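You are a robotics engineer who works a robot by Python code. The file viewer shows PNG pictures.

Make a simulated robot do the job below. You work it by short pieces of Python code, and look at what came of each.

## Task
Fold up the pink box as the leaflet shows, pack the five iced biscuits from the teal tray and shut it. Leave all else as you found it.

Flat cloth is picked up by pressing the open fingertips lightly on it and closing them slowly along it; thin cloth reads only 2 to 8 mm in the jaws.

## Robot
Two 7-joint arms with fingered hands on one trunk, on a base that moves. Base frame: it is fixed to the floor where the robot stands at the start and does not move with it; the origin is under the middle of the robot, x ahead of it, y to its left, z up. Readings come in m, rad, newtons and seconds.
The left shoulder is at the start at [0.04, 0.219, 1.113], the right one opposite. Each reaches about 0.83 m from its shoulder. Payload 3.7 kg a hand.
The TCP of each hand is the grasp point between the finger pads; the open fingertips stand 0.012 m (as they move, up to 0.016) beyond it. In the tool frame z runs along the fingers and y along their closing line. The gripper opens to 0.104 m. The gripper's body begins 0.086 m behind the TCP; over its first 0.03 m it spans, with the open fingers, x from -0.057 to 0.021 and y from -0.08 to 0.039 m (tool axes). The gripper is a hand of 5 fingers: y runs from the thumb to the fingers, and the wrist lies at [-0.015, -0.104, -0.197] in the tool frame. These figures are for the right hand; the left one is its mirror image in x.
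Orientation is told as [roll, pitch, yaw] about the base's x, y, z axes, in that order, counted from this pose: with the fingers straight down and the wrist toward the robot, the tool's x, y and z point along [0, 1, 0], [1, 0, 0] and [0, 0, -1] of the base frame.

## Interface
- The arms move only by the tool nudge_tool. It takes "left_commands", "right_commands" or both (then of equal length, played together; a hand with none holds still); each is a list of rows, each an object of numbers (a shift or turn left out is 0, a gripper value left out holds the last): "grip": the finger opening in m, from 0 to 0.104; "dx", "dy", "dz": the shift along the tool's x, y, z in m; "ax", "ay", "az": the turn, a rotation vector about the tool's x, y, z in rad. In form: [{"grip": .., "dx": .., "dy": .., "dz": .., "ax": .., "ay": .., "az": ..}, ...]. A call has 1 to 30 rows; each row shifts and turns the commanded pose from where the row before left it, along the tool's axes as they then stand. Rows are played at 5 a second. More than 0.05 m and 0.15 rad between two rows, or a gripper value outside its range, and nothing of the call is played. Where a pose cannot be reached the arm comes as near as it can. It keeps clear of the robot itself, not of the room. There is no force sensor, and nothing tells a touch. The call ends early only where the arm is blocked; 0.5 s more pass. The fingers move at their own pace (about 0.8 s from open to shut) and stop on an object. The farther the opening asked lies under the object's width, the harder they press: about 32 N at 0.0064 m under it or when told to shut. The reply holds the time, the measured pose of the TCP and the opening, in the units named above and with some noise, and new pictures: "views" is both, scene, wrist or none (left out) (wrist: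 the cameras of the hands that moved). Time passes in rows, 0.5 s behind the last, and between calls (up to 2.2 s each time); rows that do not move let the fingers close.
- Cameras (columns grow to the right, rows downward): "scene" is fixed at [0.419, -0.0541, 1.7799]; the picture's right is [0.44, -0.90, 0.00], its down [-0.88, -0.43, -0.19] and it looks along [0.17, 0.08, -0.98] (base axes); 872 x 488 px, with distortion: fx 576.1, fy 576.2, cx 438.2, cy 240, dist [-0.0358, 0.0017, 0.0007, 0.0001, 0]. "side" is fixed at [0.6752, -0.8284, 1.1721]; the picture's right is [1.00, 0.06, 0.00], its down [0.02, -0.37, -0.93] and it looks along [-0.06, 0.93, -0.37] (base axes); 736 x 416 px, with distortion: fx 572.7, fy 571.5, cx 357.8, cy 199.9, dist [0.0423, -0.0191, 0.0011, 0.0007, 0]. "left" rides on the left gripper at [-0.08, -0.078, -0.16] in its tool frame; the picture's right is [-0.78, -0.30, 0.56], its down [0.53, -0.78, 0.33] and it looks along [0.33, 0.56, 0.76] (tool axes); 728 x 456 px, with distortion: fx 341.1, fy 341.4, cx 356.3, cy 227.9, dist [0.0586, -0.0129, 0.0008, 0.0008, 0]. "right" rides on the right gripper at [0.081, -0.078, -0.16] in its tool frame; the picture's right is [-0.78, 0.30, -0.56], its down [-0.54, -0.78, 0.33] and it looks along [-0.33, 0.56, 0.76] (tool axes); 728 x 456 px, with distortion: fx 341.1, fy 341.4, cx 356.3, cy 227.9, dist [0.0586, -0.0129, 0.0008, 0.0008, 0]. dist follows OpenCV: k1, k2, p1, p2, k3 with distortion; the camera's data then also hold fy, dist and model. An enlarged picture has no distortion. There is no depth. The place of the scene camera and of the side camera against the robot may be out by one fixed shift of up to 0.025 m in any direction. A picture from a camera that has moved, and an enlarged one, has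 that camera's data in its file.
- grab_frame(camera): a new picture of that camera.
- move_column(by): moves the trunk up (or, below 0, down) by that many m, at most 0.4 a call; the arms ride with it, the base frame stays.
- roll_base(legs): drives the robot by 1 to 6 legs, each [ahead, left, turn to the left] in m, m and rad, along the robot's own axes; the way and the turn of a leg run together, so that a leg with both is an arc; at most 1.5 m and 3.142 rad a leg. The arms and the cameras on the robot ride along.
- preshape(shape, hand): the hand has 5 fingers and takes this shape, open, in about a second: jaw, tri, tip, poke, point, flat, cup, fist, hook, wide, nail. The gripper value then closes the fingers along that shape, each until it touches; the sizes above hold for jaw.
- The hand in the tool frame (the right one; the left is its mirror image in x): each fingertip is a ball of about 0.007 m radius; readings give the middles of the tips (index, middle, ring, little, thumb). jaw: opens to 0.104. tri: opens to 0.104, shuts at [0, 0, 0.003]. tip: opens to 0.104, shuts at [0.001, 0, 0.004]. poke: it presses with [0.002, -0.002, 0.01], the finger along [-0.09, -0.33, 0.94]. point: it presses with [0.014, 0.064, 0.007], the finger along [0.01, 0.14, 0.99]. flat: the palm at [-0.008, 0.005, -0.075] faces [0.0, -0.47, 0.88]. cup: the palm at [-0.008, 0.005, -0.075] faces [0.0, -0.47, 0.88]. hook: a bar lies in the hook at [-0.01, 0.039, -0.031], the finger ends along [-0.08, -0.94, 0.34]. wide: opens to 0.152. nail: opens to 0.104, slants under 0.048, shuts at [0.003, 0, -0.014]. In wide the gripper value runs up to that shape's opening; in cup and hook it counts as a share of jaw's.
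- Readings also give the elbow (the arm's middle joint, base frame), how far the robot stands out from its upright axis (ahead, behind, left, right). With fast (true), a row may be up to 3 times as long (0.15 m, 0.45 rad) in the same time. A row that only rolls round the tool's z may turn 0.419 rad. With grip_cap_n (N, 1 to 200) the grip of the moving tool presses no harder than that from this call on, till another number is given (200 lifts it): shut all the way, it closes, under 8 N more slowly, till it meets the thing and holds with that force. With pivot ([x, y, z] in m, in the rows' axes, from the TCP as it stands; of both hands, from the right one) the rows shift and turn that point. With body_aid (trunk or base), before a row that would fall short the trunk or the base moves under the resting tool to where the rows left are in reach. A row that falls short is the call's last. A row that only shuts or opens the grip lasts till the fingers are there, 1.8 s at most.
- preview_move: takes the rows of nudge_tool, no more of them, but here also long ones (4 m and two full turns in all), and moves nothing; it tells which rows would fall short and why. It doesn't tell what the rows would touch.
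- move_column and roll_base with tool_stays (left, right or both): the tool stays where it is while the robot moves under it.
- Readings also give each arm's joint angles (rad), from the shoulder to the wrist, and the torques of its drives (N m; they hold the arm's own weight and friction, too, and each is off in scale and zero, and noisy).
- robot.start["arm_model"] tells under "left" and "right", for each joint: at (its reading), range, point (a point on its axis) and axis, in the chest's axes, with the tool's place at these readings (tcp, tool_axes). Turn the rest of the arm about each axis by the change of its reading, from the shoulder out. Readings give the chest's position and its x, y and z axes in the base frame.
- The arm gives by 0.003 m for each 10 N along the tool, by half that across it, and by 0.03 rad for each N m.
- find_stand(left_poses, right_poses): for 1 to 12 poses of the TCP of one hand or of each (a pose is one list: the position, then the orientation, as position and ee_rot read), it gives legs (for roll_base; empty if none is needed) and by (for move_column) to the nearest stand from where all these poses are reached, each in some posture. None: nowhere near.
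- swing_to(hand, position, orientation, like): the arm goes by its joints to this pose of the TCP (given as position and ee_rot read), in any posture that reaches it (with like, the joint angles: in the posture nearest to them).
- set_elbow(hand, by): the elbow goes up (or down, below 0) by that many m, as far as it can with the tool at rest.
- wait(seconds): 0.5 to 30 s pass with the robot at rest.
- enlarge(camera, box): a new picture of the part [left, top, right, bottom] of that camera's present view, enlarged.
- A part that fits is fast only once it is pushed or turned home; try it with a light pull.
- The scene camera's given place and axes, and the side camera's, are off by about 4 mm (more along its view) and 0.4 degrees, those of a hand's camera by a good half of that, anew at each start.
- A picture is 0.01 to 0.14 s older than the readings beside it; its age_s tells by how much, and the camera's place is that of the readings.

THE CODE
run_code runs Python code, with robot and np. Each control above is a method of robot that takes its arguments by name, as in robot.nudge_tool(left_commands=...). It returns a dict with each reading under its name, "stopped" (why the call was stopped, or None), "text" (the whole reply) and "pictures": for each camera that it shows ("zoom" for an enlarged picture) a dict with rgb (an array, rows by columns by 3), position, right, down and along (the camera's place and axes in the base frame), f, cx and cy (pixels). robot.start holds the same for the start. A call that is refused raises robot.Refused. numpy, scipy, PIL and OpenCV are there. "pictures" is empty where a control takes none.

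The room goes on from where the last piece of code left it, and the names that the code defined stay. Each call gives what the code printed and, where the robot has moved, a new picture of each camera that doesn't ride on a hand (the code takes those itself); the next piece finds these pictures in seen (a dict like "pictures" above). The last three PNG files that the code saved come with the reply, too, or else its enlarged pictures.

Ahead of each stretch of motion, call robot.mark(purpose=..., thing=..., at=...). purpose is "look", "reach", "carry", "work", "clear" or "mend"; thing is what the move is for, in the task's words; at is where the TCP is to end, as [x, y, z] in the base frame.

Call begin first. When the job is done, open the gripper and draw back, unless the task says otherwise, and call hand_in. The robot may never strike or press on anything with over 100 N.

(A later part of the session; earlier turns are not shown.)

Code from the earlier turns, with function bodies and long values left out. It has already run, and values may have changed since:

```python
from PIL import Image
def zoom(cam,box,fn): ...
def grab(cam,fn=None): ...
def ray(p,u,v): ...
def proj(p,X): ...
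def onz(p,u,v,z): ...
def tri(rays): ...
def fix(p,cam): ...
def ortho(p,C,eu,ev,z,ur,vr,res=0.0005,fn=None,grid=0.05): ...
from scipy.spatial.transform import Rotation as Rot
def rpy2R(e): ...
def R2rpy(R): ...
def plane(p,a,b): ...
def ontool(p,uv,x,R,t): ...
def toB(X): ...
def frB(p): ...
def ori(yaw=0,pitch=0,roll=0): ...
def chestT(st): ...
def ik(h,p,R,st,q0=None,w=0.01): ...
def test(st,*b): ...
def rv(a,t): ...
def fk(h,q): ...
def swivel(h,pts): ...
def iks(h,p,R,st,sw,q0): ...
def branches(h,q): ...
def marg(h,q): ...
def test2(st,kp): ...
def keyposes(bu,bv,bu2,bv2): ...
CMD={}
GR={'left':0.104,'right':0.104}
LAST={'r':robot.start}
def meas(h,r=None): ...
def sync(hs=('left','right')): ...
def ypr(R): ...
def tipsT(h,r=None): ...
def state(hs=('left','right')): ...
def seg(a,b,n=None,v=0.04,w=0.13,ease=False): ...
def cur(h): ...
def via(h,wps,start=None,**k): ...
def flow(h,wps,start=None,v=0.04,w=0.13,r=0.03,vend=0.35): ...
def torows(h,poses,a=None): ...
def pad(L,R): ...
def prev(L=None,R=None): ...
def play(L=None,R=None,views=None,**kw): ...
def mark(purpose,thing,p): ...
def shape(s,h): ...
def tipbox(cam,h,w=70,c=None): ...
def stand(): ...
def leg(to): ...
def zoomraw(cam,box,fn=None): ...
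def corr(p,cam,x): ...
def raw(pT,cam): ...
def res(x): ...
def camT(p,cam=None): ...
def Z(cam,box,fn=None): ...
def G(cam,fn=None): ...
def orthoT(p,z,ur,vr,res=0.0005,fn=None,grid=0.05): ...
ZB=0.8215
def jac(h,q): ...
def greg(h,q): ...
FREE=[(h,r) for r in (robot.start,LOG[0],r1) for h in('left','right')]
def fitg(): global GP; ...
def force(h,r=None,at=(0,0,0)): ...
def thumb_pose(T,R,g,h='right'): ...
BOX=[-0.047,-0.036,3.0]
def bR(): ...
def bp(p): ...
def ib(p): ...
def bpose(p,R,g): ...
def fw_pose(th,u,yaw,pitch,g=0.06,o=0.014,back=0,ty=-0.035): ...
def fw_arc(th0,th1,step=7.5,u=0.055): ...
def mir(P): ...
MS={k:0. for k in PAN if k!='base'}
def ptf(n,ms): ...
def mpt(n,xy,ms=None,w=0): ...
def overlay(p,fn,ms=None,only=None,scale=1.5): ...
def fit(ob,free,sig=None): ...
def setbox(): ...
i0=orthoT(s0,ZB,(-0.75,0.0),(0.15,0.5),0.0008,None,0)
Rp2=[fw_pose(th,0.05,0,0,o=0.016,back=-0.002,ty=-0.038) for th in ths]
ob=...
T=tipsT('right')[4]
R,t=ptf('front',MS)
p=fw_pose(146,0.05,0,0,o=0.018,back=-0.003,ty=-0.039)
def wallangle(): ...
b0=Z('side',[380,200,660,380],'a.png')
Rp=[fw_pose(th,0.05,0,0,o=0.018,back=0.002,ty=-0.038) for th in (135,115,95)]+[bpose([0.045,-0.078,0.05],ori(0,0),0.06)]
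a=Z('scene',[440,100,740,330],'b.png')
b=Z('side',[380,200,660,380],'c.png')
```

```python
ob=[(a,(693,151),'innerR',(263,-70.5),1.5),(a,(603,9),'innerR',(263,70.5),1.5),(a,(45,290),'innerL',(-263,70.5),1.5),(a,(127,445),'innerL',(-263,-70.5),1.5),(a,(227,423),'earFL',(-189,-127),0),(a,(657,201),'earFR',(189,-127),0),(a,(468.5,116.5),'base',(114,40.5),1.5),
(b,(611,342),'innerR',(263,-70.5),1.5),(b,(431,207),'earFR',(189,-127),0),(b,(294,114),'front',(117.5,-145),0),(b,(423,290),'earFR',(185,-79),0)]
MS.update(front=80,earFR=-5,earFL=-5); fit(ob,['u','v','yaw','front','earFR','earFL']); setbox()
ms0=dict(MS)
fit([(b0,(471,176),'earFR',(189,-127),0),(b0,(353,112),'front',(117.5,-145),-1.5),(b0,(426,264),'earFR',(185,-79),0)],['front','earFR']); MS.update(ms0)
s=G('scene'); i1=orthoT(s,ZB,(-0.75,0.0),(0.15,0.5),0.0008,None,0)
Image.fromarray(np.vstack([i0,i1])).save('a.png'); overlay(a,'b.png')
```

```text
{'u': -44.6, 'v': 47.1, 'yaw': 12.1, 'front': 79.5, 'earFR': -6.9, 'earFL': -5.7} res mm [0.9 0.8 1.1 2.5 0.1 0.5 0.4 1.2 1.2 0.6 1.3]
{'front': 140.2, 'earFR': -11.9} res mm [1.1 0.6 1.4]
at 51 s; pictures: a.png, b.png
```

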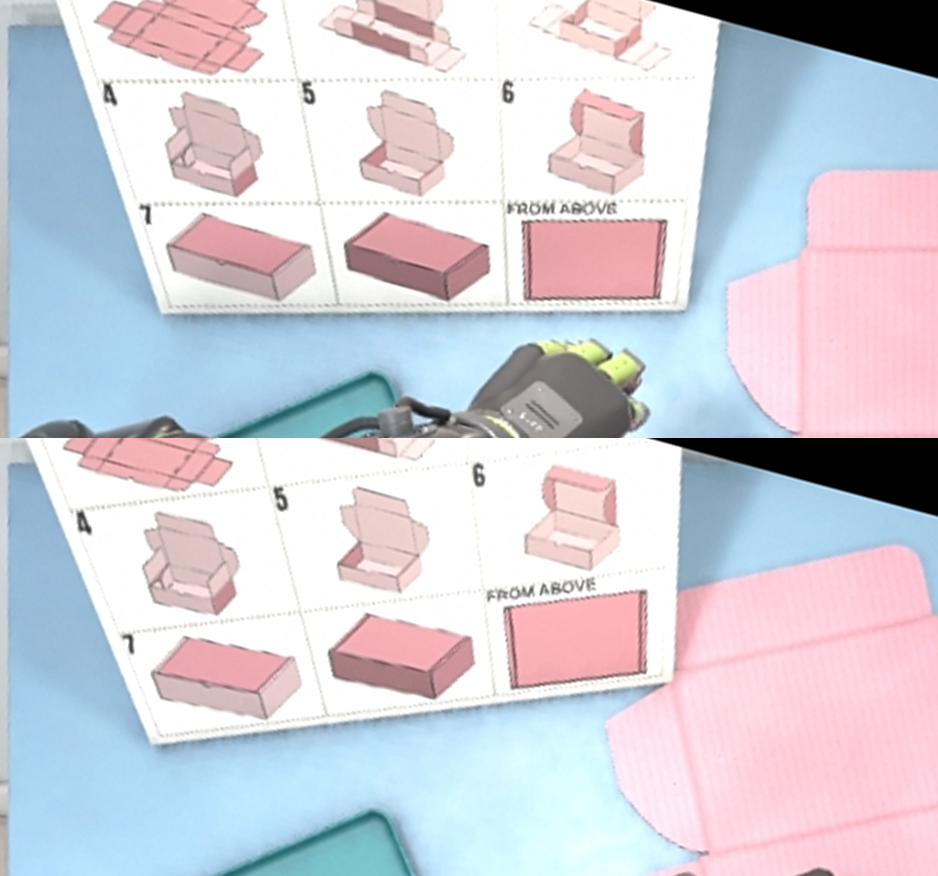

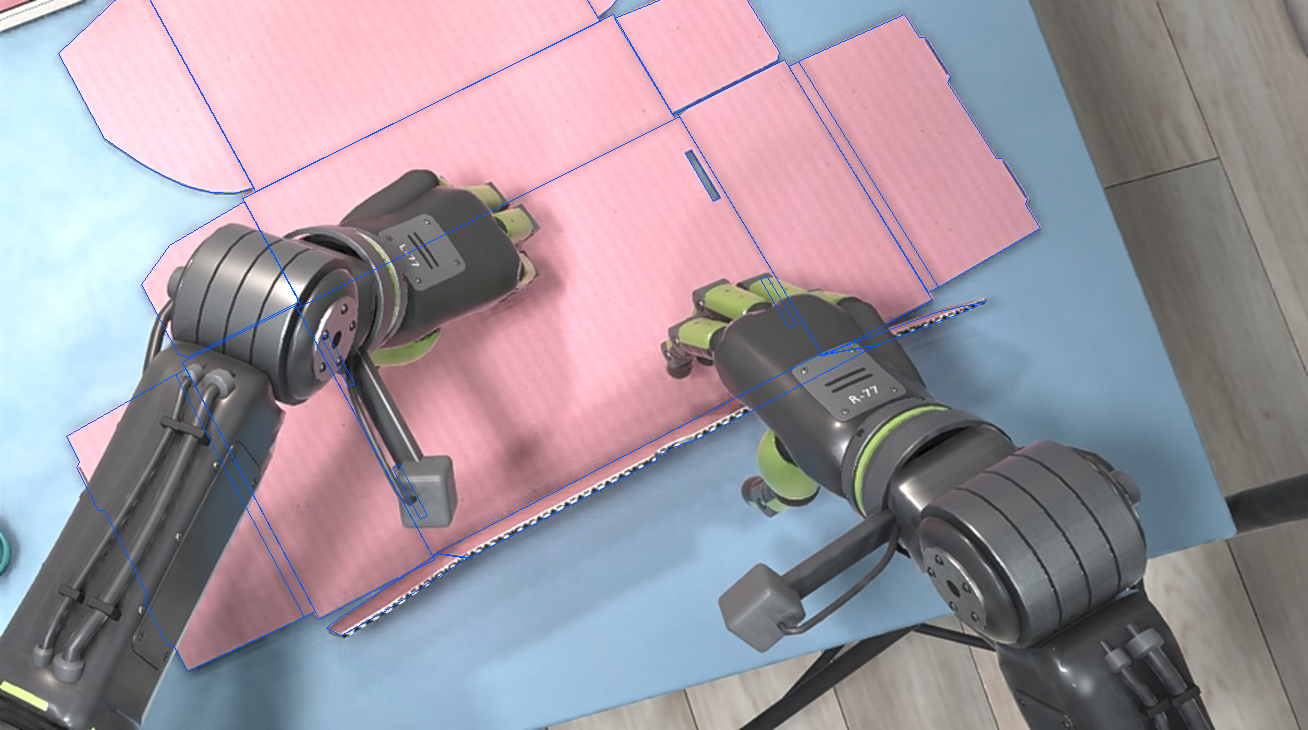

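```python
FREE.append(('right',LAST['r'])); fitg()
c=cur('left')
Lp=flow('left',[(c[0]+[0,0,0.02],None,None),(c[0]+[-0.03,0,0.085],None,None),(np.array([-0.43,0.055,0.915]),ori(-90,8),0.104)],v=0.045,r=0.02)
g=bpose([-0.035,-0.081,0.036],ori(0,0),0.04)
Rp=[cur('right')]*3+seg(cur('right'),g,n=len(Lp)-5,ease=True)
Rp+=[(g[0],g[1],0.02),(g[0],g[1],0.0),(g[0],g[1],0.0)]
print(len(Lp)); prev(Lp,Rp)
mark('reach','pink box',g[0])
play(Lp,Rp,grip_cap_n=20); shape('flat','left'); state(); print(force('left'),force('right'))
print(tipsT('left')-[0,0,ZB])
a=Z('scene',[250,100,740,380],'a.png'); G('left','b.png'); G('right','c.png');
```

```text
10
every row is in reach
left fingertips at the last pose, as now bent (base frame): [[0.498, 0.124, 0.918], [0.512, 0.135, 0.92], [0.523, 0.145, 0.923], [0.534, 0.156, 0.937], [0.445, 0.193, 0.907]]
right fingertips at the last pose, as now bent (base frame): [[0.661, -0.145, 0.852], [0.675, -0.156, 0.852], [0.688, -0.164, 0.856], [0.702, -0.172, 0.868], [0.622, -0.208, 0.853]]
t 55.4 stopped None base [-0.2505 -0.5479] hd -15.6 chest z 1.2117
left p [-0.4283  0.0541  0.917 ] ypr [-89.8   8.   -0.1] dev mm [ 1.7 -0.9  2. ] deg 0.22 grip 0.0001 flat
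   q [0.843, 0.829, -0.579, 1.108, 1.723, -1.461, -1.288] tq [14.01, 6.57, 4.08, 3.6, 0.99, 0.32, -0.02] elb [-0.6216 -0.2184  1.0787]
   tips [[-11.4, 92.6, -20.6], [10.4, 103.6, -16.6], [31.9, 91.8, -17.9], [54.2, 72.0, -30.5], [-46.9, 51.9, -44.0]]
right p [-0.0598 -0.0401  0.856 ] ypr [12.  -0.  -0.2] dev mm [ 2.  -0.6 -1.5] deg 0.25 grip 0.0002 jaw
   q [0.611, 0.232, -0.651, 1.59, 0.431, -1.302, 0.197] tq [13.82, -0.44, 3.62, 5.72, -0.2, 0.55, 0.11] elb [ 0.0818 -0.4019  0.9639]
   tips [[3.8, 3.8, 3.5], [-11.5, 4.4, 2.3], [-27.9, 3.8, 1.0], [-43.0, 1.8, -11.9], [-0.3, -10.4, 2.1]]
[-0.9 -0.1  0.2] [-0.4  0.8 -0.9]
[[-0.3394  0.043   0.1287]
 [-0.328   0.0649  0.1263]
 [-0.34    0.0863  0.1259]
 [-0.3614  0.1085  0.1356]
 [-0.3828  0.0074  0.1463]]
at 55 s; pictures: scene, side, a.png, b.png, c.png
```

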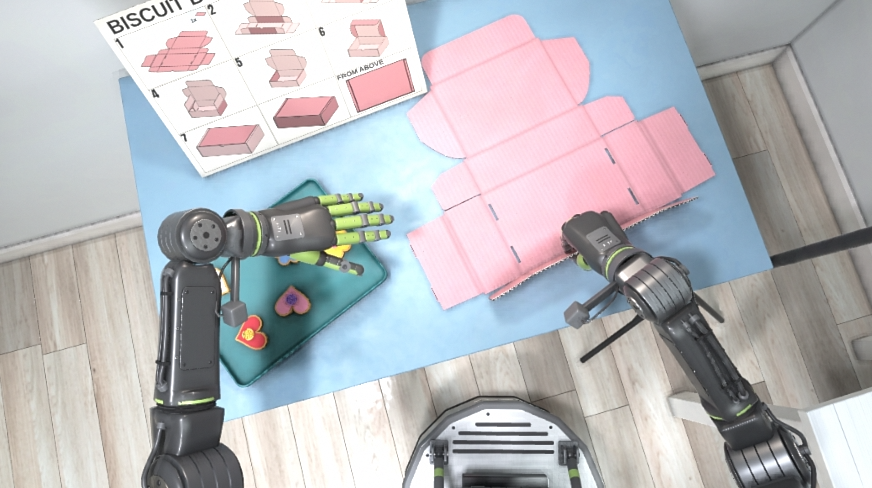

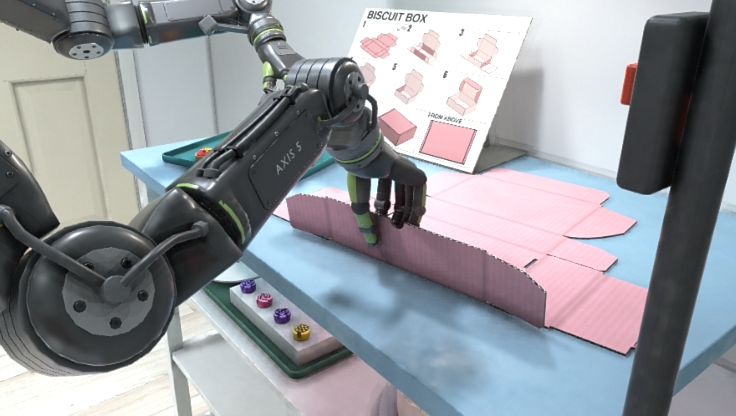

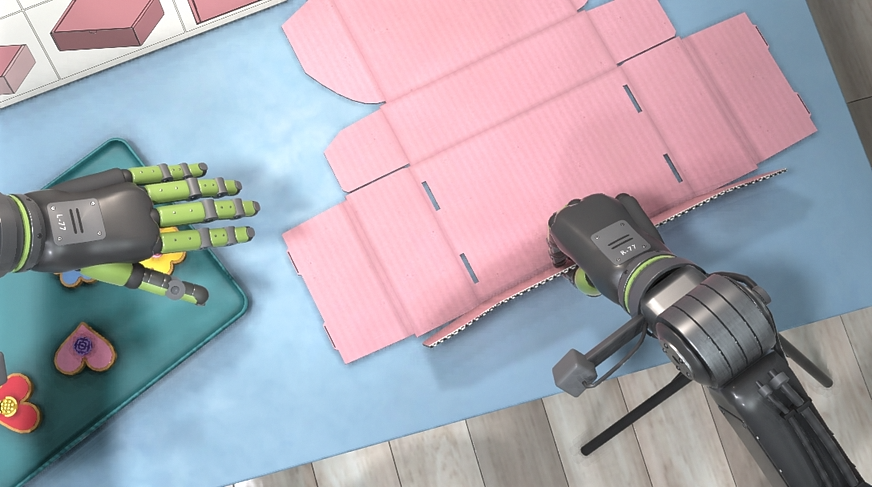

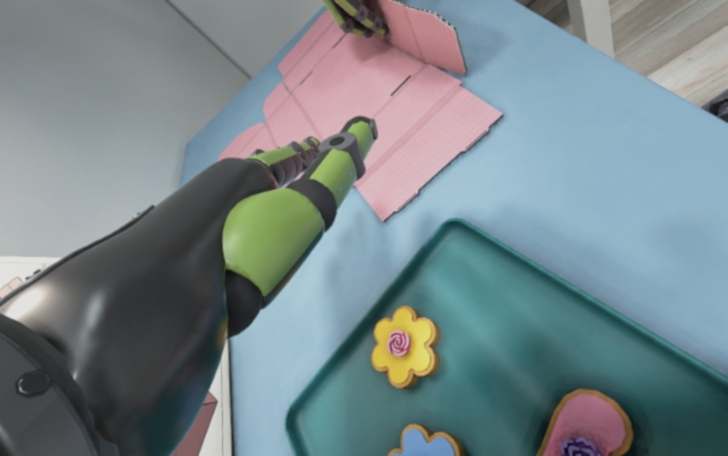

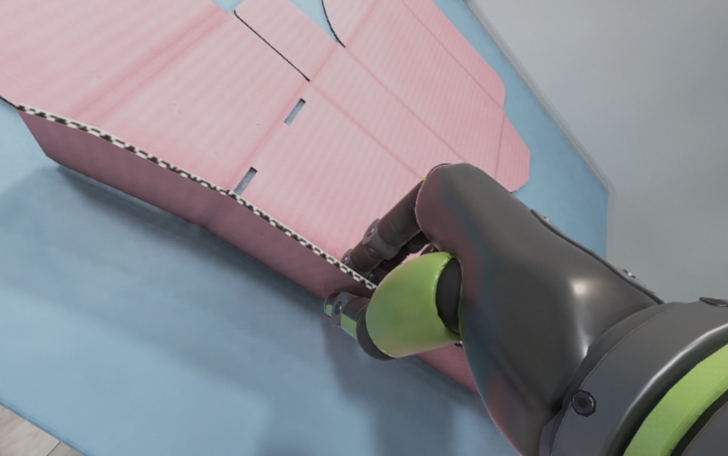

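```python
ob=[(a,(817,131),'innerR',(263,-70.5),1.5),(a,(746,12),'innerR',(263,70.5),1.5),(a,(282,235),'innerL',(-263,70.5),1.5),(a,(346,364),'innerL',(-263,-70.5),1.5),(a,(428,347),'earFL',(-189,-127),0),(a,(786,171),'earFR',(189,-127),0),(a,(632.5,98),'base',(114,40.5),1.5),(a,(470,268),'base',(-114,-40.5),1.5)]
fit(ob,['u','v','yaw','front']); setbox()
gp=ib(CMD['right'][0]); gR=bR().T@CMD['right'][1]; print(gp)
def boxgrip(u,v,yaw,tilt=0,lift=0):
    Rz=Rot.from_euler('z',yaw,degrees=True).as_matrix(); Ry=Rot.from_euler('y',tilt,degrees=True).as_matrix(); pv=np.array([0.12,0,0])
    return (np.array([u,v,ZB+lift])+Rz@(pv+Ry@(gp-pv)),Rz@Ry@gR,0.0)
W=[(BOX[0],BOX[1],BOX[2],0,0.001),(BOX[0]+0.006,BOX[1]-0.05,BOX[2]-3,0,0.002),(-0.07,-0.07,2,6,0.005),(-0.085,-0.086,0,12,0.012)]
Rp=flow('right',[boxgrip(*w) for w in W[1:]],v=0.02,w=0.06,r=0.02)
TH=np.array([-0.0469,0.0519,-0.044]); FT=np.array(LAST['r']['left_fingertips'])
def flatpose(T,yaw,pitch,roll=0):
    R=ori(yaw,pitch,roll); return (np.array(T)-R@TH,R,GR['left'])
ent=flatpose([-0.355,0.035,ZB+0.062],-80,12)
print((ent[0]+FT@ent[1].T)-[0,0,ZB])
Lp=seg(cur('left'),ent,n=len(Rp),ease=True)
print(len(Rp)); 
mark('carry','pink box',Rp[-1][0])
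play(Lp,Rp,grip_cap_n=30); state(); print(force('left'),force('right'))
MS.update(u=-85,v=-86,yaw=0,ry=12,z=25+5)
a=Z('scene',[330,90,740,400]); overlay(a,'a.png'); c=G('left'); overlay(c,'b.png'); d=G('right'); overlay(d,'c.png')
```

```text
{'u': -41.2, 'v': 44.3, 'yaw': 11.0, 'front': 79.5} res mm [0.9 0.5 1.  1.1 1.5 0.9 0.5 1.2]
[-0.0362 -0.0784  0.036 ]
[[-0.3172  0.0777  0.0476]
 [-0.3095  0.1012  0.0459]
 [-0.3249  0.1203  0.0448]
 [-0.3504  0.1385  0.053 ]
 [-0.355   0.035   0.062 ]]
10
t 58.6 stopped None base [-0.2505 -0.5479] hd -15.6 chest z 1.2126
left p [-0.4038  0.0732  0.8319] ypr [-80.1  11.6   0.1] dev mm [ 0.3 -0.7  2.2] deg 0.40 grip 0.0001 flat
   q [0.728, 0.705, -0.546, 0.955, 1.689, -1.229, -1.358] tq [14.18, 7.36, 3.39, 4.57, 0.93, 0.23, 0.01] elb [-0.5962 -0.2276  1.0378]
   tips [[-11.3, 93.5, -20.8], [11.7, 105.5, -20.8], [33.5, 97.7, -24.6], [54.6, 72.9, -33.4], [-40.0, 56.2, -47.3]]
right p [-0.1085 -0.1643  0.8987] ypr [ 1.3  0.2 11.9] dev mm [ 1.8  0.1 -2.5] deg 0.22 grip 0.0002 jaw
   q [0.33, 0.279, -0.597, 2.159, 0.339, -1.566, 0.571] tq [9.25, -0.73, 2.69, 5.26, -0.18, 0.75, 0.14] elb [ 0.0745 -0.4791  0.9256]
   tips [[5.3, 3.5, 4.1], [-12.0, 2.4, 1.6], [-27.7, 0.2, -0.3], [-43.0, 1.8, -11.9], [1.2, -9.6, 2.2]]
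[-0.   0.  -0.4] [ 0.3 -0.1 -0.6]
at 59 s; pictures: scene, side, a.png, b.png, c.png
```

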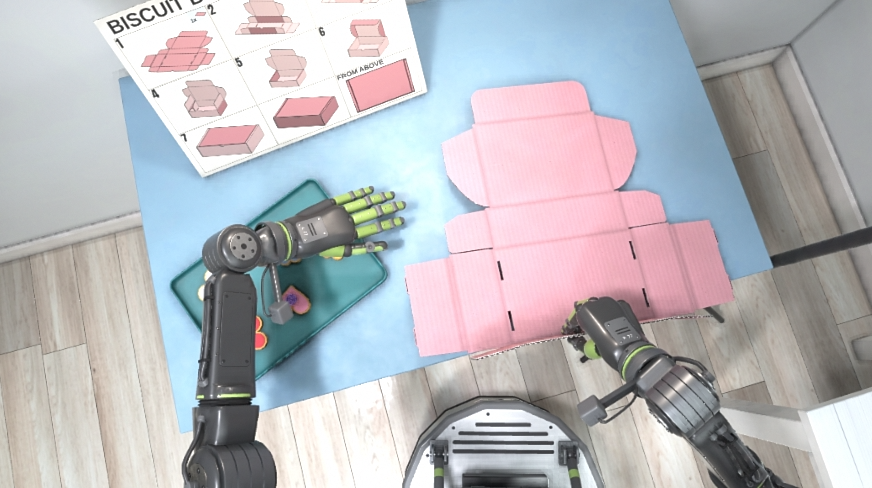

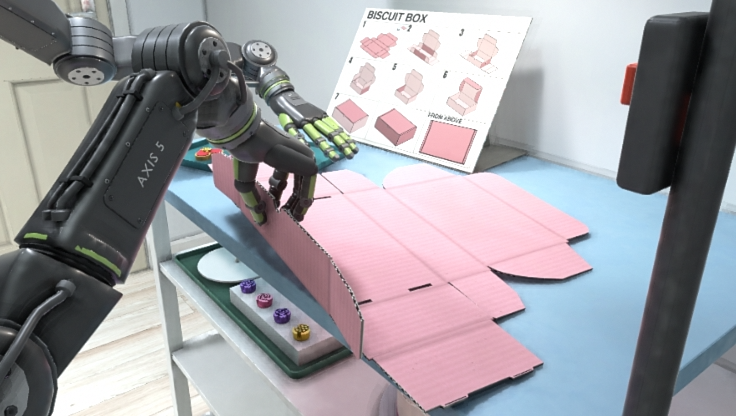

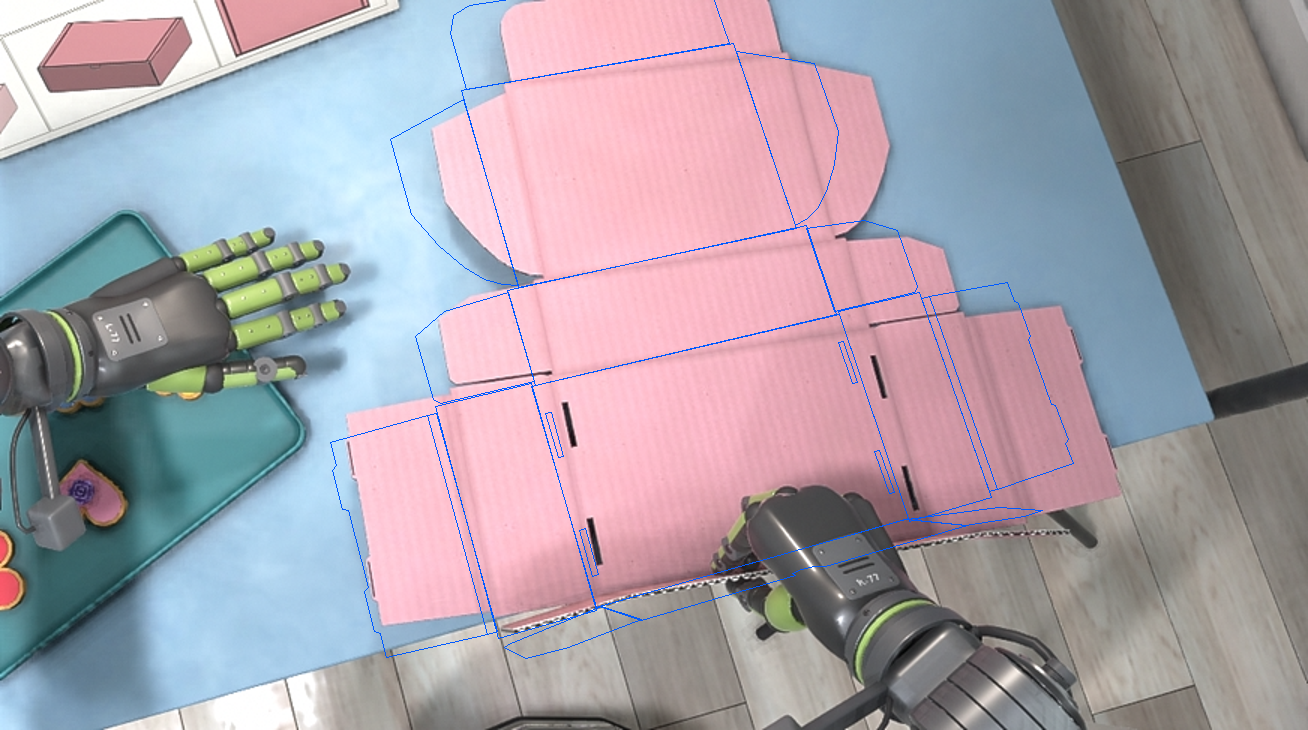

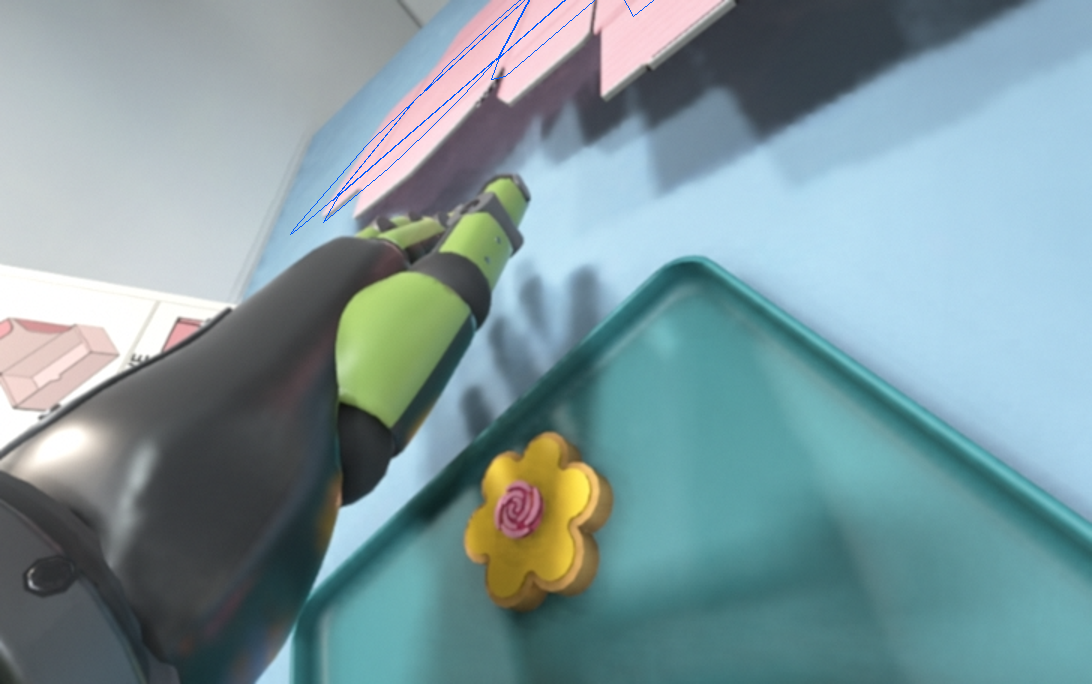

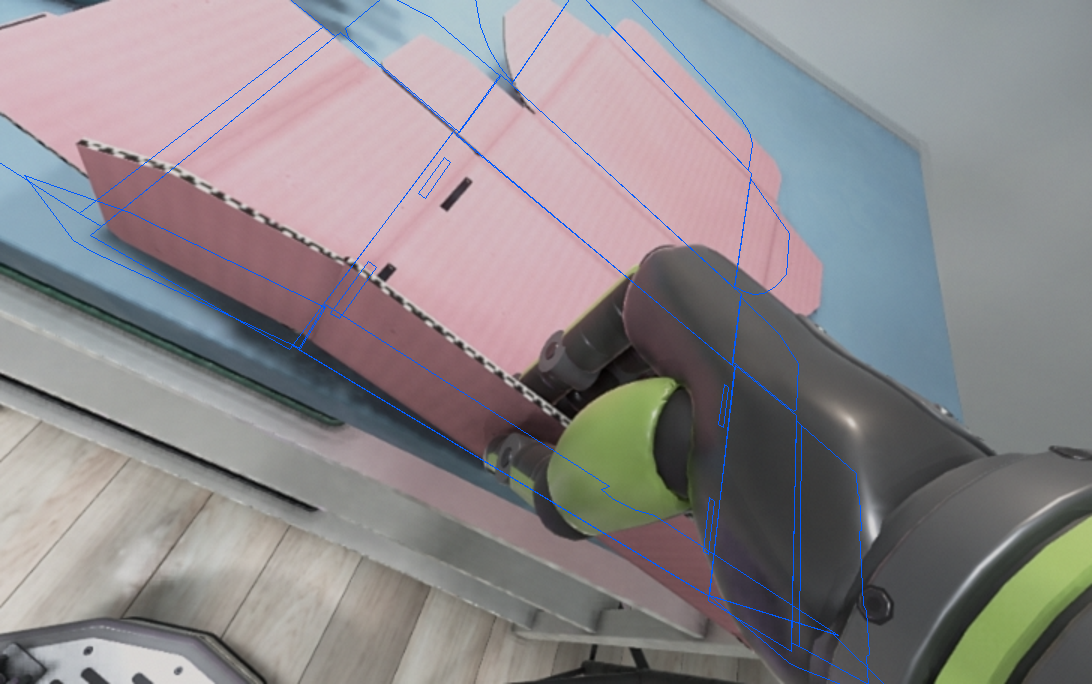

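```python
b=G('side')
k=1/1.5
def pt(x,y): return (x*k-0.5,y*k-0.5)
ob=[(a,pt(569.5,424),'base',(-114,40.5),1.5),(a,pt(594,541),'base',(-114,-40.5),1.5),(a,pt(878,377),'base',(114,40.5),1.5),(a,pt(909,488),'base',(114,-40.5),1.5),
(a,pt(347,413),'innerL',(-263,70.5),1.5),(a,pt(383,625),'innerL',(-263,-70.5),1.5),(a,pt(1061,306),'innerR',(263,70.5),1.5),(a,pt(1120,496),'innerR',(263,-70.5),1.5),
(a,pt(432,129),'flapL',(-169,267),1.5),(a,pt(870,76),'flapR',(169,267),1.5),(a,pt(439,322),'earBL',(-189,127),1.5),
(c,pt(603,98),'innerL',(-263,70.5),0),(c,pt(358,216),'flapL',(-169,267),0),(c,pt(510,103),'earBL',(-189,127),0),
(d,pt(456,194),'base',(-114,40.5),1.5),(d,pt(421,34),'earBL',(-189,127),1.5),(d,pt(80,142),'earFL',(-189,-127),0),(a,pt(503,631),'earFL',(-189,-127),0),
(b,(420,286),'base',(114,40.5),1.5),(b,(543,365),'innerR',(263,70.5),1.5),(b,(427,410),'innerR',(263,-70.5),1.5),(b,(593,268),'flapR',(169,267),1.5)]
fit(ob,['u','v','z','yaw','rx','ry','front','back','lid','sideL','sideR','earBL','flapL','flapR'])
for n,q in [('earBL',(-189,127)),('earBL',(-189,83)),('back',(-117,140)),('flapL',(-169,211)),('flapL',(-169,267)),('lid',(-60,200)),('innerL',(-263,70)),('base',(-120,76)),('base',(120,76)),('base',(120,-76))]:
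    print(n,q,mpt(n,q,w=-1.5)-[0,0,ZB])
print(tipsT('left')-[0,0,ZB])
overlay(a,'a.png'); Z('side',[270,90,400,180],'b.png');
```

```text
{'u': -75.7, 'v': -91.4, 'z': 32.5, 'yaw': -5.4, 'rx': -4.7, 'ry': 6.5, 'front': 82.6, 'back': 14.0, 'lid': -20.8, 'sideL': 3.5, 'sideR': 0.4, 'earBL': -3.4, 'flapL': 10.8, 'flapR': 6.4} res mm [1.6 1.3 0.9 1.2 1.  1.  1.3 0.5 1.  1.5 2.1 0.3 2.2 0.7 1.8 0.7 0.3 4.3 0.9 1.3 1.  0.9]
earBL (-189, 127) [-0.2509  0.0527  0.0516]
earBL (-189, 83) [-0.2558  0.0096  0.0445]
back (-117, 140) [-0.1781  0.058   0.0498]
flapL (-169, 211) [-0.2222  0.1338  0.0542]
flapL (-169, 267) [-0.2183  0.1886  0.0431]
lid (-60, 200) [-0.1174  0.1108  0.0332]
innerL (-263, 70) [-0.3289  0.0032  0.065 ]
base (-120, 76) [-0.1882 -0.0048  0.0398]
base (120, 76) [ 0.0492 -0.0272  0.0127]
base (120, -76) [ 0.0364 -0.1782  0.0252]
[[-0.3158  0.077   0.0496]
 [-0.3082  0.1017  0.0521]
 [-0.3202  0.1217  0.0542]
 [-0.3495  0.138   0.0579]
 [-0.3521  0.0415  0.068 ]]
at 59 s; pictures: a.png, b.png
```

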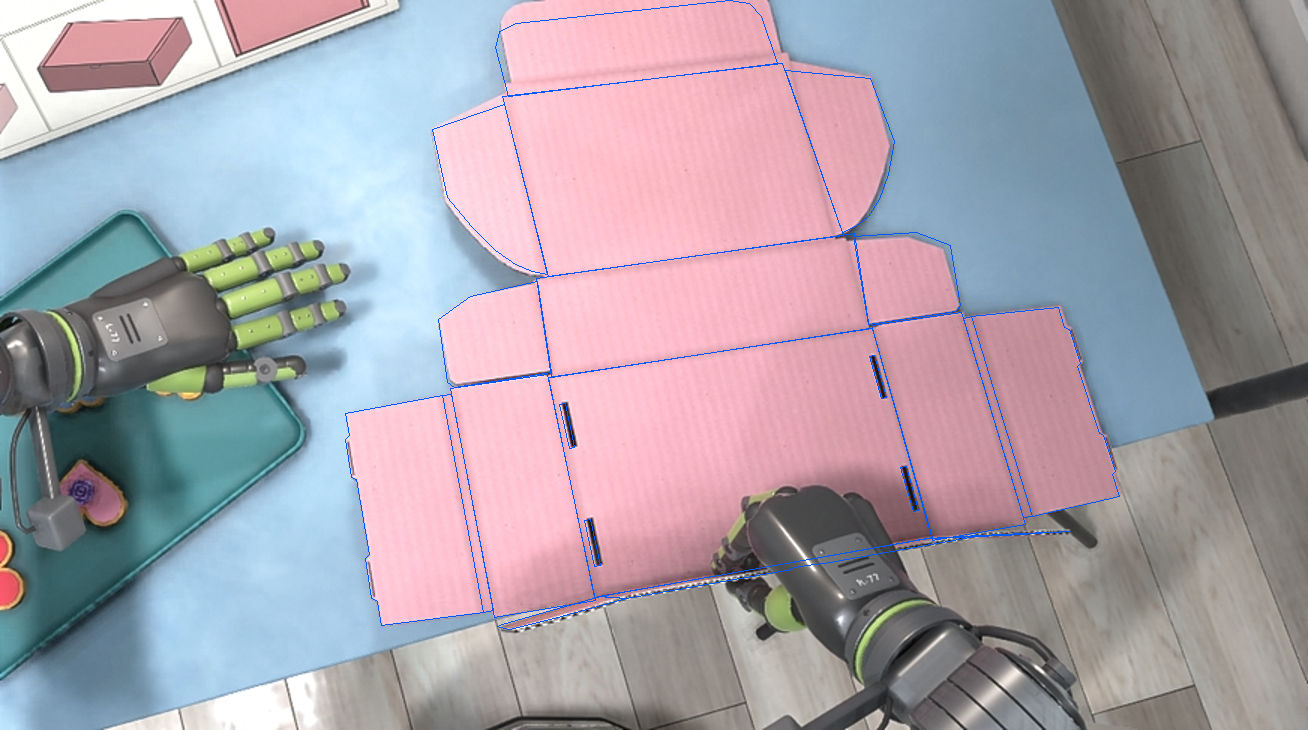

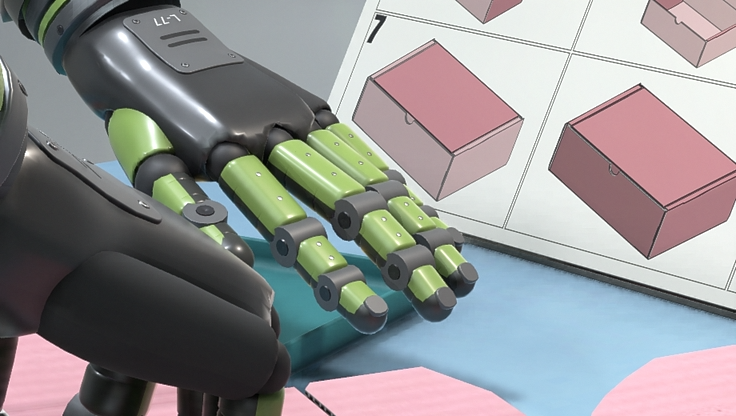

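```python
MS.update(back=1,lid=0,flapL=0,earBL=0)
fit(ob,['u','v','z','yaw','rx','ry','front','sideL','sideR','flapR'])
for n,q in [('earBL',(-189,127)),('earBL',(-189,83)),('back',(-117,140)),('flapL',(-169,211)),('flapL',(-169,267)),('innerL',(-263,70))]:
    print(n,q,mpt(n,q,w=-1.5)-[0,0,ZB])
FT=np.array(LAST['r']['left_fingertips']); TH=FT[4].copy()
Lp=flow('left',[flatpose([-0.285,0.047,ZB+0.036],-82,14),flatpose([-0.24,0.047,ZB+0.028],-82,14),flatpose([-0.178,0.047,ZB+0.027],-82,14)],v=0.025,r=0.015)
for p in (Lp[3],Lp[-1]): print((p[0]+FT@p[1].T)-[0,0,ZB])
Rp=seg(cur('right'),boxgrip(-0.085,-0.086,3,12,0.03),n=3,ease=True)
prev(Lp,Rp)
```

```text
{'u': -75.6, 'v': -91.7, 'z': 33.3, 'yaw': -5.5, 'rx': -3.3, 'ry': 7.2, 'front': 84.1, 'sideL': 1.1, 'sideR': 1.4, 'flapR': -1.0} res mm [0.8 1.3 1.1 1.  1.2 1.6 0.4 0.8 1.2 0.9 2.2 0.8 3.6 1.6 0.4 0.1 0.1 5.1 0.7 2.7 2.5 0.6]
earBL (-189, 127) [-0.2512  0.0524  0.0507]
earBL (-189, 83) [-0.2552  0.0086  0.0525]
back (-117, 140) [-0.1789  0.0585  0.0412]
flapL (-169, 211) [-0.2239  0.1341  0.0449]
flapL (-169, 267) [-0.2189  0.1898  0.0427]
innerL (-263, 70) [-0.329   0.0028  0.0652]
[[-0.2376  0.0813  0.0178]
 [-0.2293  0.1057  0.0207]
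 [-0.2407  0.1261  0.0225]
 [-0.2696  0.1434  0.025 ]
 [-0.2758  0.047   0.0345]]
[[-0.1398  0.0813  0.0103]
 [-0.1315  0.1057  0.0132]
 [-0.1429  0.1262  0.015 ]
 [-0.1718  0.1434  0.0176]
 [-0.178   0.047   0.027 ]]
every row is in reach
left fingertips at the last pose, as now bent (base frame): [[0.684, -0.04, 0.833], [0.708, -0.031, 0.835], [0.716, -0.009, 0.837], [0.709, 0.024, 0.84], [0.633, -0.034, 0.849]]
right fingertips at the last pose, as now bent (base frame): [[0.517, -0.221, 0.915], [0.529, -0.235, 0.913], [0.539, -0.247, 0.912], [0.553, -0.258, 0.92], [0.512, -0.233, 0.916]]
at 59 s; pictures: scene, side
```

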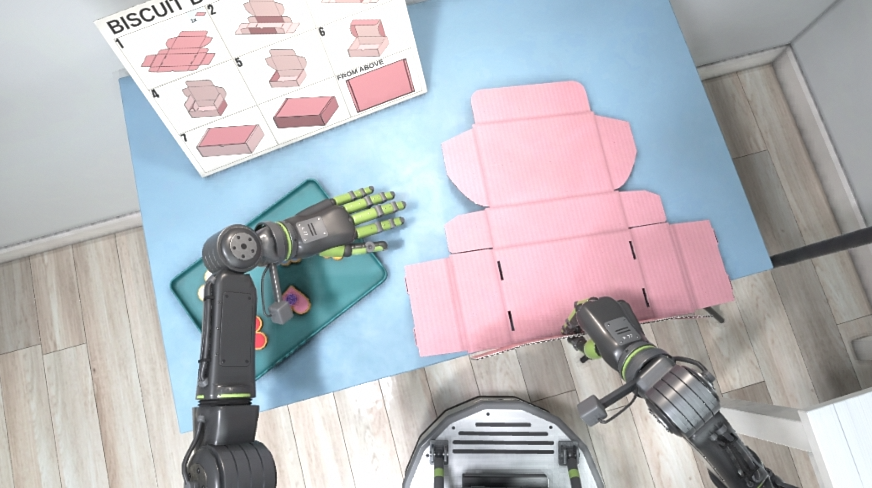

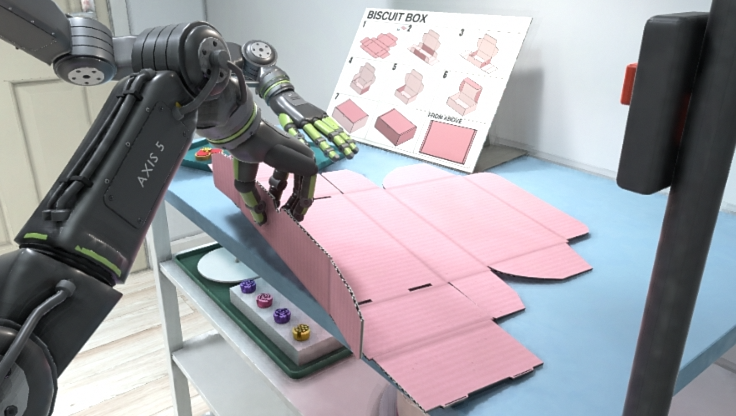

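```python
Lp=flow('left',[flatpose([-0.29,0.044,ZB+0.039],-82,14),flatpose([-0.24,0.043,ZB+0.030],-82,14),flatpose([-0.176,0.042,ZB+0.029],-82,14)],v=0.025,r=0.015)
mark('reach','back wall of the pink box',Lp[-1][0])
play(Lp,Rp); state(); print(force('left'),force('right'))
print(tipsT('left')-[0,0,ZB])
a=Z('scene',[330,90,740,400],'a.png'); c=G('left','b.png'); d=G('right','c.png')
```

```text
t 61.1 stopped None base [-0.2505 -0.5479] hd -15.6 chest z 1.212
left p [-0.2228  0.074   0.7932] ypr [-81.9  13.9  -0.1] dev mm [ 1.4 -1.6  2.2] deg 0.20 grip 0.0001 flat
   q [0.834, 0.349, -0.675, 0.764, 1.571, -1.028, -1.311] tq [16.07, 2.55, 2.69, 5.55, 1.01, 0.3, -0.04] elb [-0.4838 -0.1963  1.0203]
   tips [[-11.3, 93.5, -20.8], [10.9, 104.9, -17.7], [33.5, 97.7, -24.6], [55.5, 72.8, -32.7], [-40.0, 56.2, -47.3]]
right p [-0.1052 -0.1644  0.9173] ypr [ 4.   0.2 12.2] dev mm [ 1.   1.1 -1.9] deg 0.25 grip 0.0002 jaw
   q [0.367, 0.291, -0.567, 2.183, 0.415, -1.606, 0.541] tq [9.26, -0.53, 2.57, 4.95, 0.0, 0.75, -0.03] elb [ 0.08   -0.4714  0.9316]
   tips [[5.7, 4.2, 4.4], [-10.6, 2.0, 2.1], [-26.6, 0.5, 0.0], [-43.0, 1.8, -11.9], [1.2, -9.6, 2.2]]
[-0.5 -0.2 -0.5] [ 0.3  0.5 -0.2]
[[-0.1363  0.075   0.0143]
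 [-0.1277  0.0986  0.014 ]
 [-0.1395  0.1198  0.0189]
 [-0.1684  0.1379  0.0208]
 [-0.1744  0.0406  0.0312]]
at 61 s; pictures: scene, side, a.png, b.png, c.png
```

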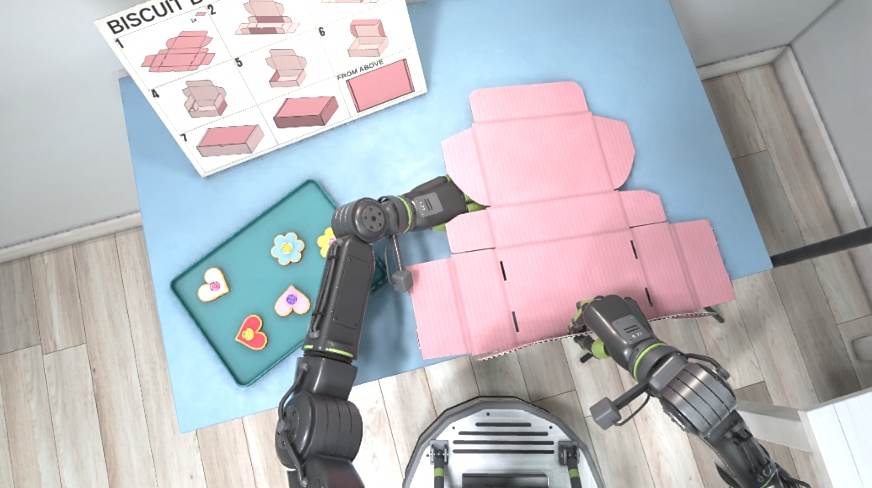

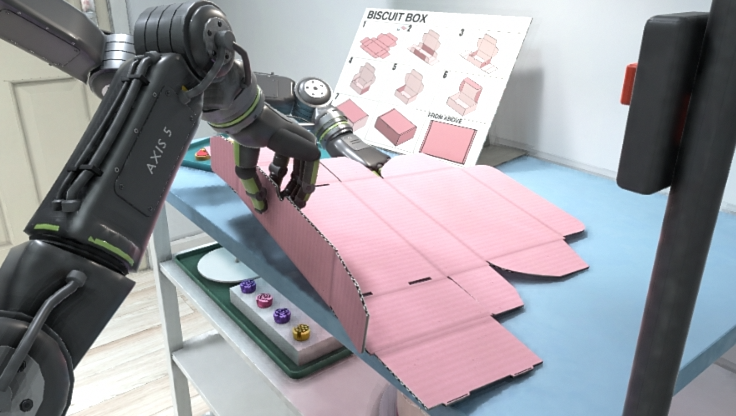

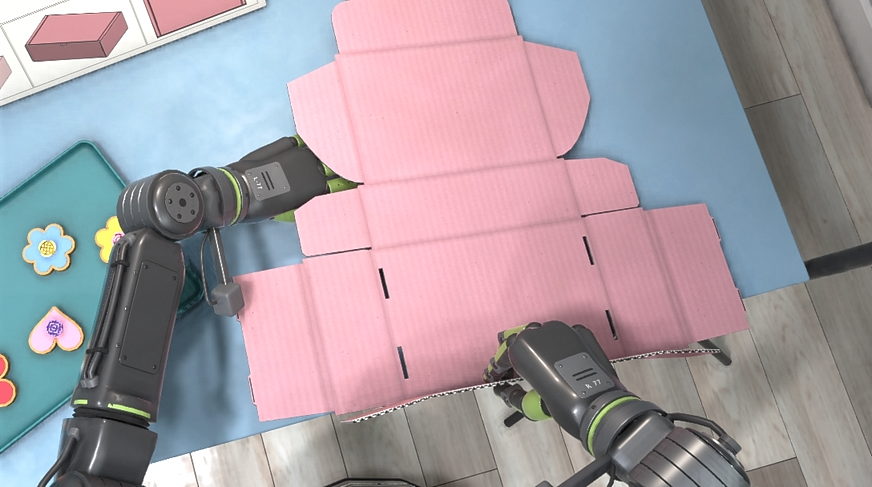

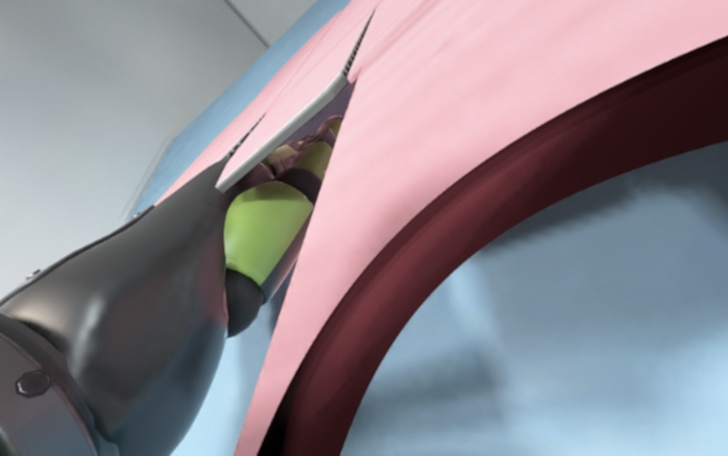

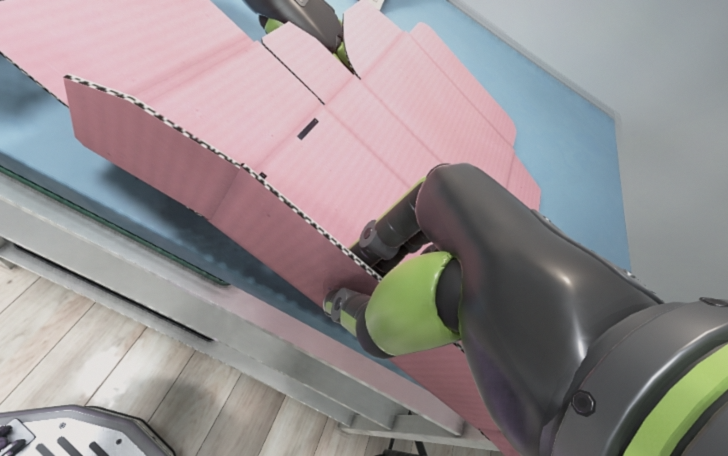

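```python
d0=boxgrip(-0.085,-0.085,2.5,0,0.002)
Rp=flow('right',[d0],v=0.02,w=0.06)
BOX[:]=[-0.085,-0.086,0]
hold=bpose([-0.035,-0.053,0.8358-ZB-0.0105],ori(0,1.5),0.052)
Rp+=[(d0[0],d0[1],0.03)]+seg((d0[0],d0[1],0.03),(hold[0]+[0,0,0.02],hold[1],hold[2]),n=2)
Rp+=via('right',[hold],start=Rp[-1],n=4)
mark('work','base of the pink box',hold[0])
play(None,Rp); state(); print(force('left'),force('right'))
print(tipsT('left')-[0,0,ZB]); print(tipsT('right')-[0,0,ZB])
a=Z('scene',[330,90,740,400],'a.png'); c=G('left','b.png'); d=G('right','c.png')
```

```text
t 64.8 stopped None base [-0.2505 -0.5479] hd -15.6 chest z 1.2108
left p [-0.2237  0.072   0.7906] ypr [-81.9  13.8  -0.1] dev mm [ 0.6 -3.6 -0.4] deg 0.28 grip 0.0001 flat
   q [0.838, 0.342, -0.675, 0.745, 1.569, -1.028, -1.323] tq [19.53, 0.65, 3.65, 7.91, 2.2, 0.28, 0.18] elb [-0.48   -0.2006  1.023 ]
   tips [[-10.0, 93.5, -21.3], [10.7, 105.6, -19.7], [33.5, 97.7, -24.6], [54.2, 73.8, -32.8], [-39.3, 55.6, -46.8]]
right p [-0.1192 -0.1385  0.8379] ypr [-0.1  3.9  0.5] dev mm [ 0.8  0.5 12.6] deg 2.46 grip 0.0502 jaw
   q [0.321, 0.229, -0.785, 1.969, 0.021, -1.419, 0.595] tq [1.29, 2.15, -0.22, -3.53, 0.33, -0.81, -0.09] elb [ 0.055  -0.4764  0.9196]
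   tips [[5.6, 28.8, 3.6], [-10.1, 31.8, 3.1], [-28.9, 32.9, 0.0], [-42.7, 35.1, -12.5], [0.3, -34.9, 2.6]]
[-2.6  1.2 -6.9] [ 1.2 -8.  26.7]
[[-0.1374  0.0742  0.012 ]
 [-0.1283  0.0964  0.0133]
 [-0.1402  0.1178  0.0162]
 [-0.1681  0.1347  0.0184]
 [-0.1757  0.0392  0.0278]]
[[-0.1247 -0.1095  0.0148]
 [-0.109  -0.1066  0.0154]
 [-0.0902 -0.1058  0.0184]
 [-0.0763 -0.1045  0.0309]
 [-0.1196 -0.1732  0.0114]]
at 65 s; pictures: scene, side, a.png, b.png, c.png
```

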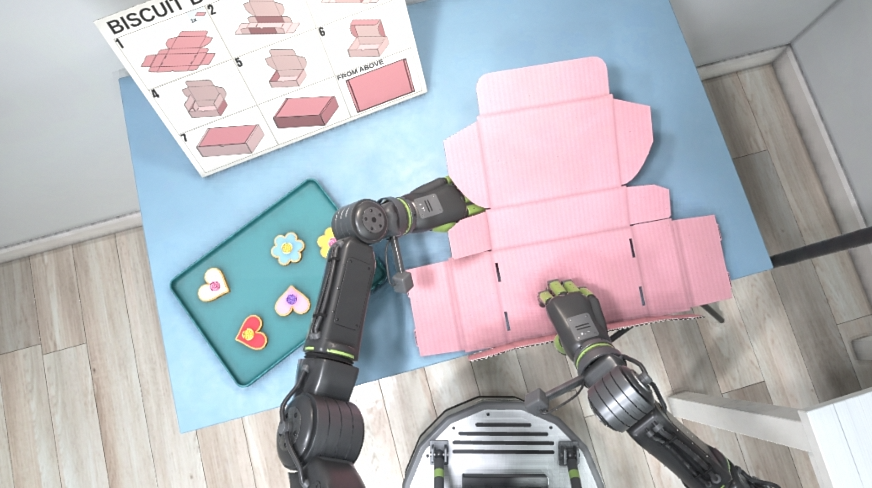

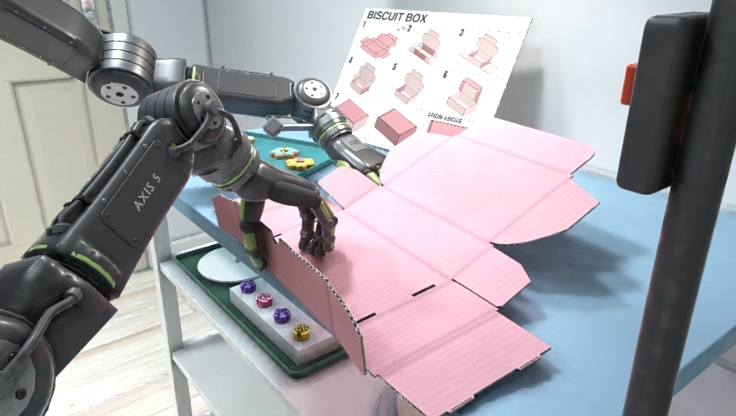

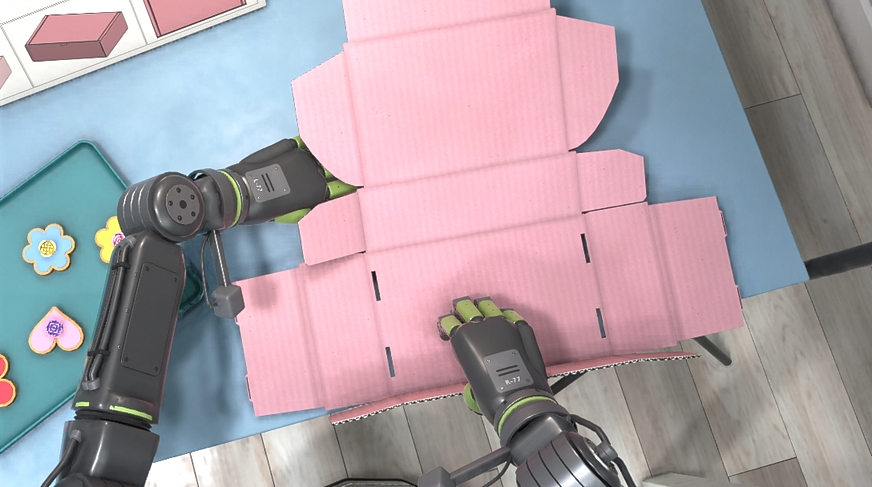

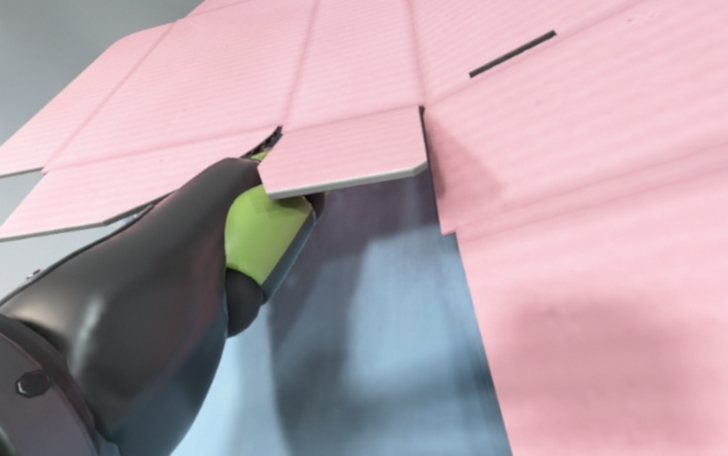

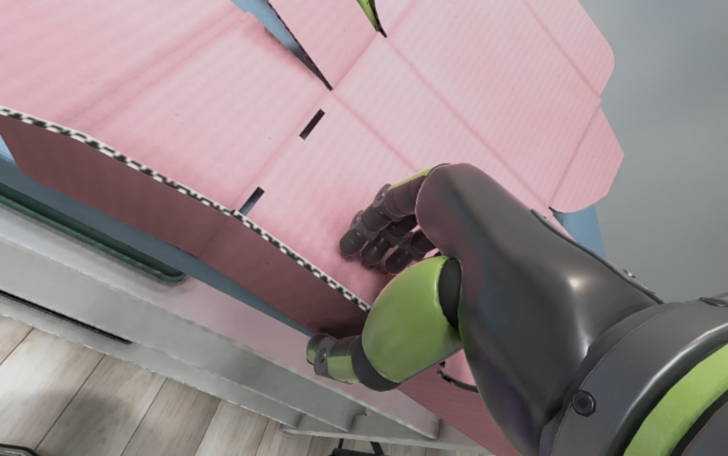

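```python
b=G('side')
ob=[(a,(376,285.5),'base',(-114,40.5),1.5),(a,(390.5,361),'base',(-114,-40.5),1.5),(a,(585.5,248),'base',(114,40.5),1.5),(a,(601,323),'base',(114,-40.5),1.5),
(a,(255,416),'innerL',(-263,-70.5),1.5),(a,(717,196),'innerR',(263,70.5),1.5),(a,(744,326),'innerR',(263,-70.5),1.5),
(a,(292,80),'flapL',(-169,267),1.5),(a,(615,26),'flapR',(169,267),1.5),(a,(299,221),'earBL',(-189,127),1.5),(a,(643,156),'earBR',(189,127),1.5),
(c,(512,53.5),'base',(-114,40.5),1.5),(c,(268,194),'earBL',(-189,127),0),(c,(443,234),'sideL',(-189,78),1.5),
(d,(312,124),'base',(-114,40.5),1.5),(a,(334,423),'earFL',(-189,-127),0),(a,(699,356),'earFR',(189,-127),0),
(b,(423,290),'base',(114,40.5),1.5),(b,(551,346),'innerR',(263,70.5),1.5),(b,(600,201),'flapR',(169,211),1.5),(b,(530,280),'earBR',(189,127),1.5)]
MS.update(back=25,earBL=20,ry=0,rx=3,z=4)
ob=[o for o in ob if o[2:4]!=('flapR',(169,211))]
fit(ob,['u','v','z','yaw','rx','ry','front','back','lid','sideL','sideR','earBL'])
R,t=ptf('back',MS); print('thumb in wall axes',R.T@(tipsT('left')[4]-t))
R,t=ptf('base',MS); print('right tips in base axes',(tipsT('right')-t)@R)
overlay(a,'a.png'); overlay(b,'b.png')
```

```text
{'u': -73.4, 'v': -88.8, 'z': 7.0, 'yaw': -4.9, 'rx': 7.9, 'ry': 0.8, 'front': 89.0, 'back': 15.4, 'lid': 0.5, 'sideL': -0.4, 'sideR': 2.2, 'earBL': 19.2} res mm [0.2 0.8 0.3 0.6 0.2 0.2 0.5 1.4 0.4 0.7 1.2 1.2 0.2 0.7 2.2 2.  0.8 1.8 0.8 1.6]
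thumb in wall axes [-0.1131  0.1189 -0.0104]
right tips in base axes [[-0.0495 -0.024   0.0091]
 [-0.0341 -0.0197  0.0093]
 [-0.0154 -0.0168  0.0121]
 [-0.0018 -0.0126  0.0243]
 [-0.0389 -0.0868  0.0145]]
at 65 s; pictures: a.png, b.png
```

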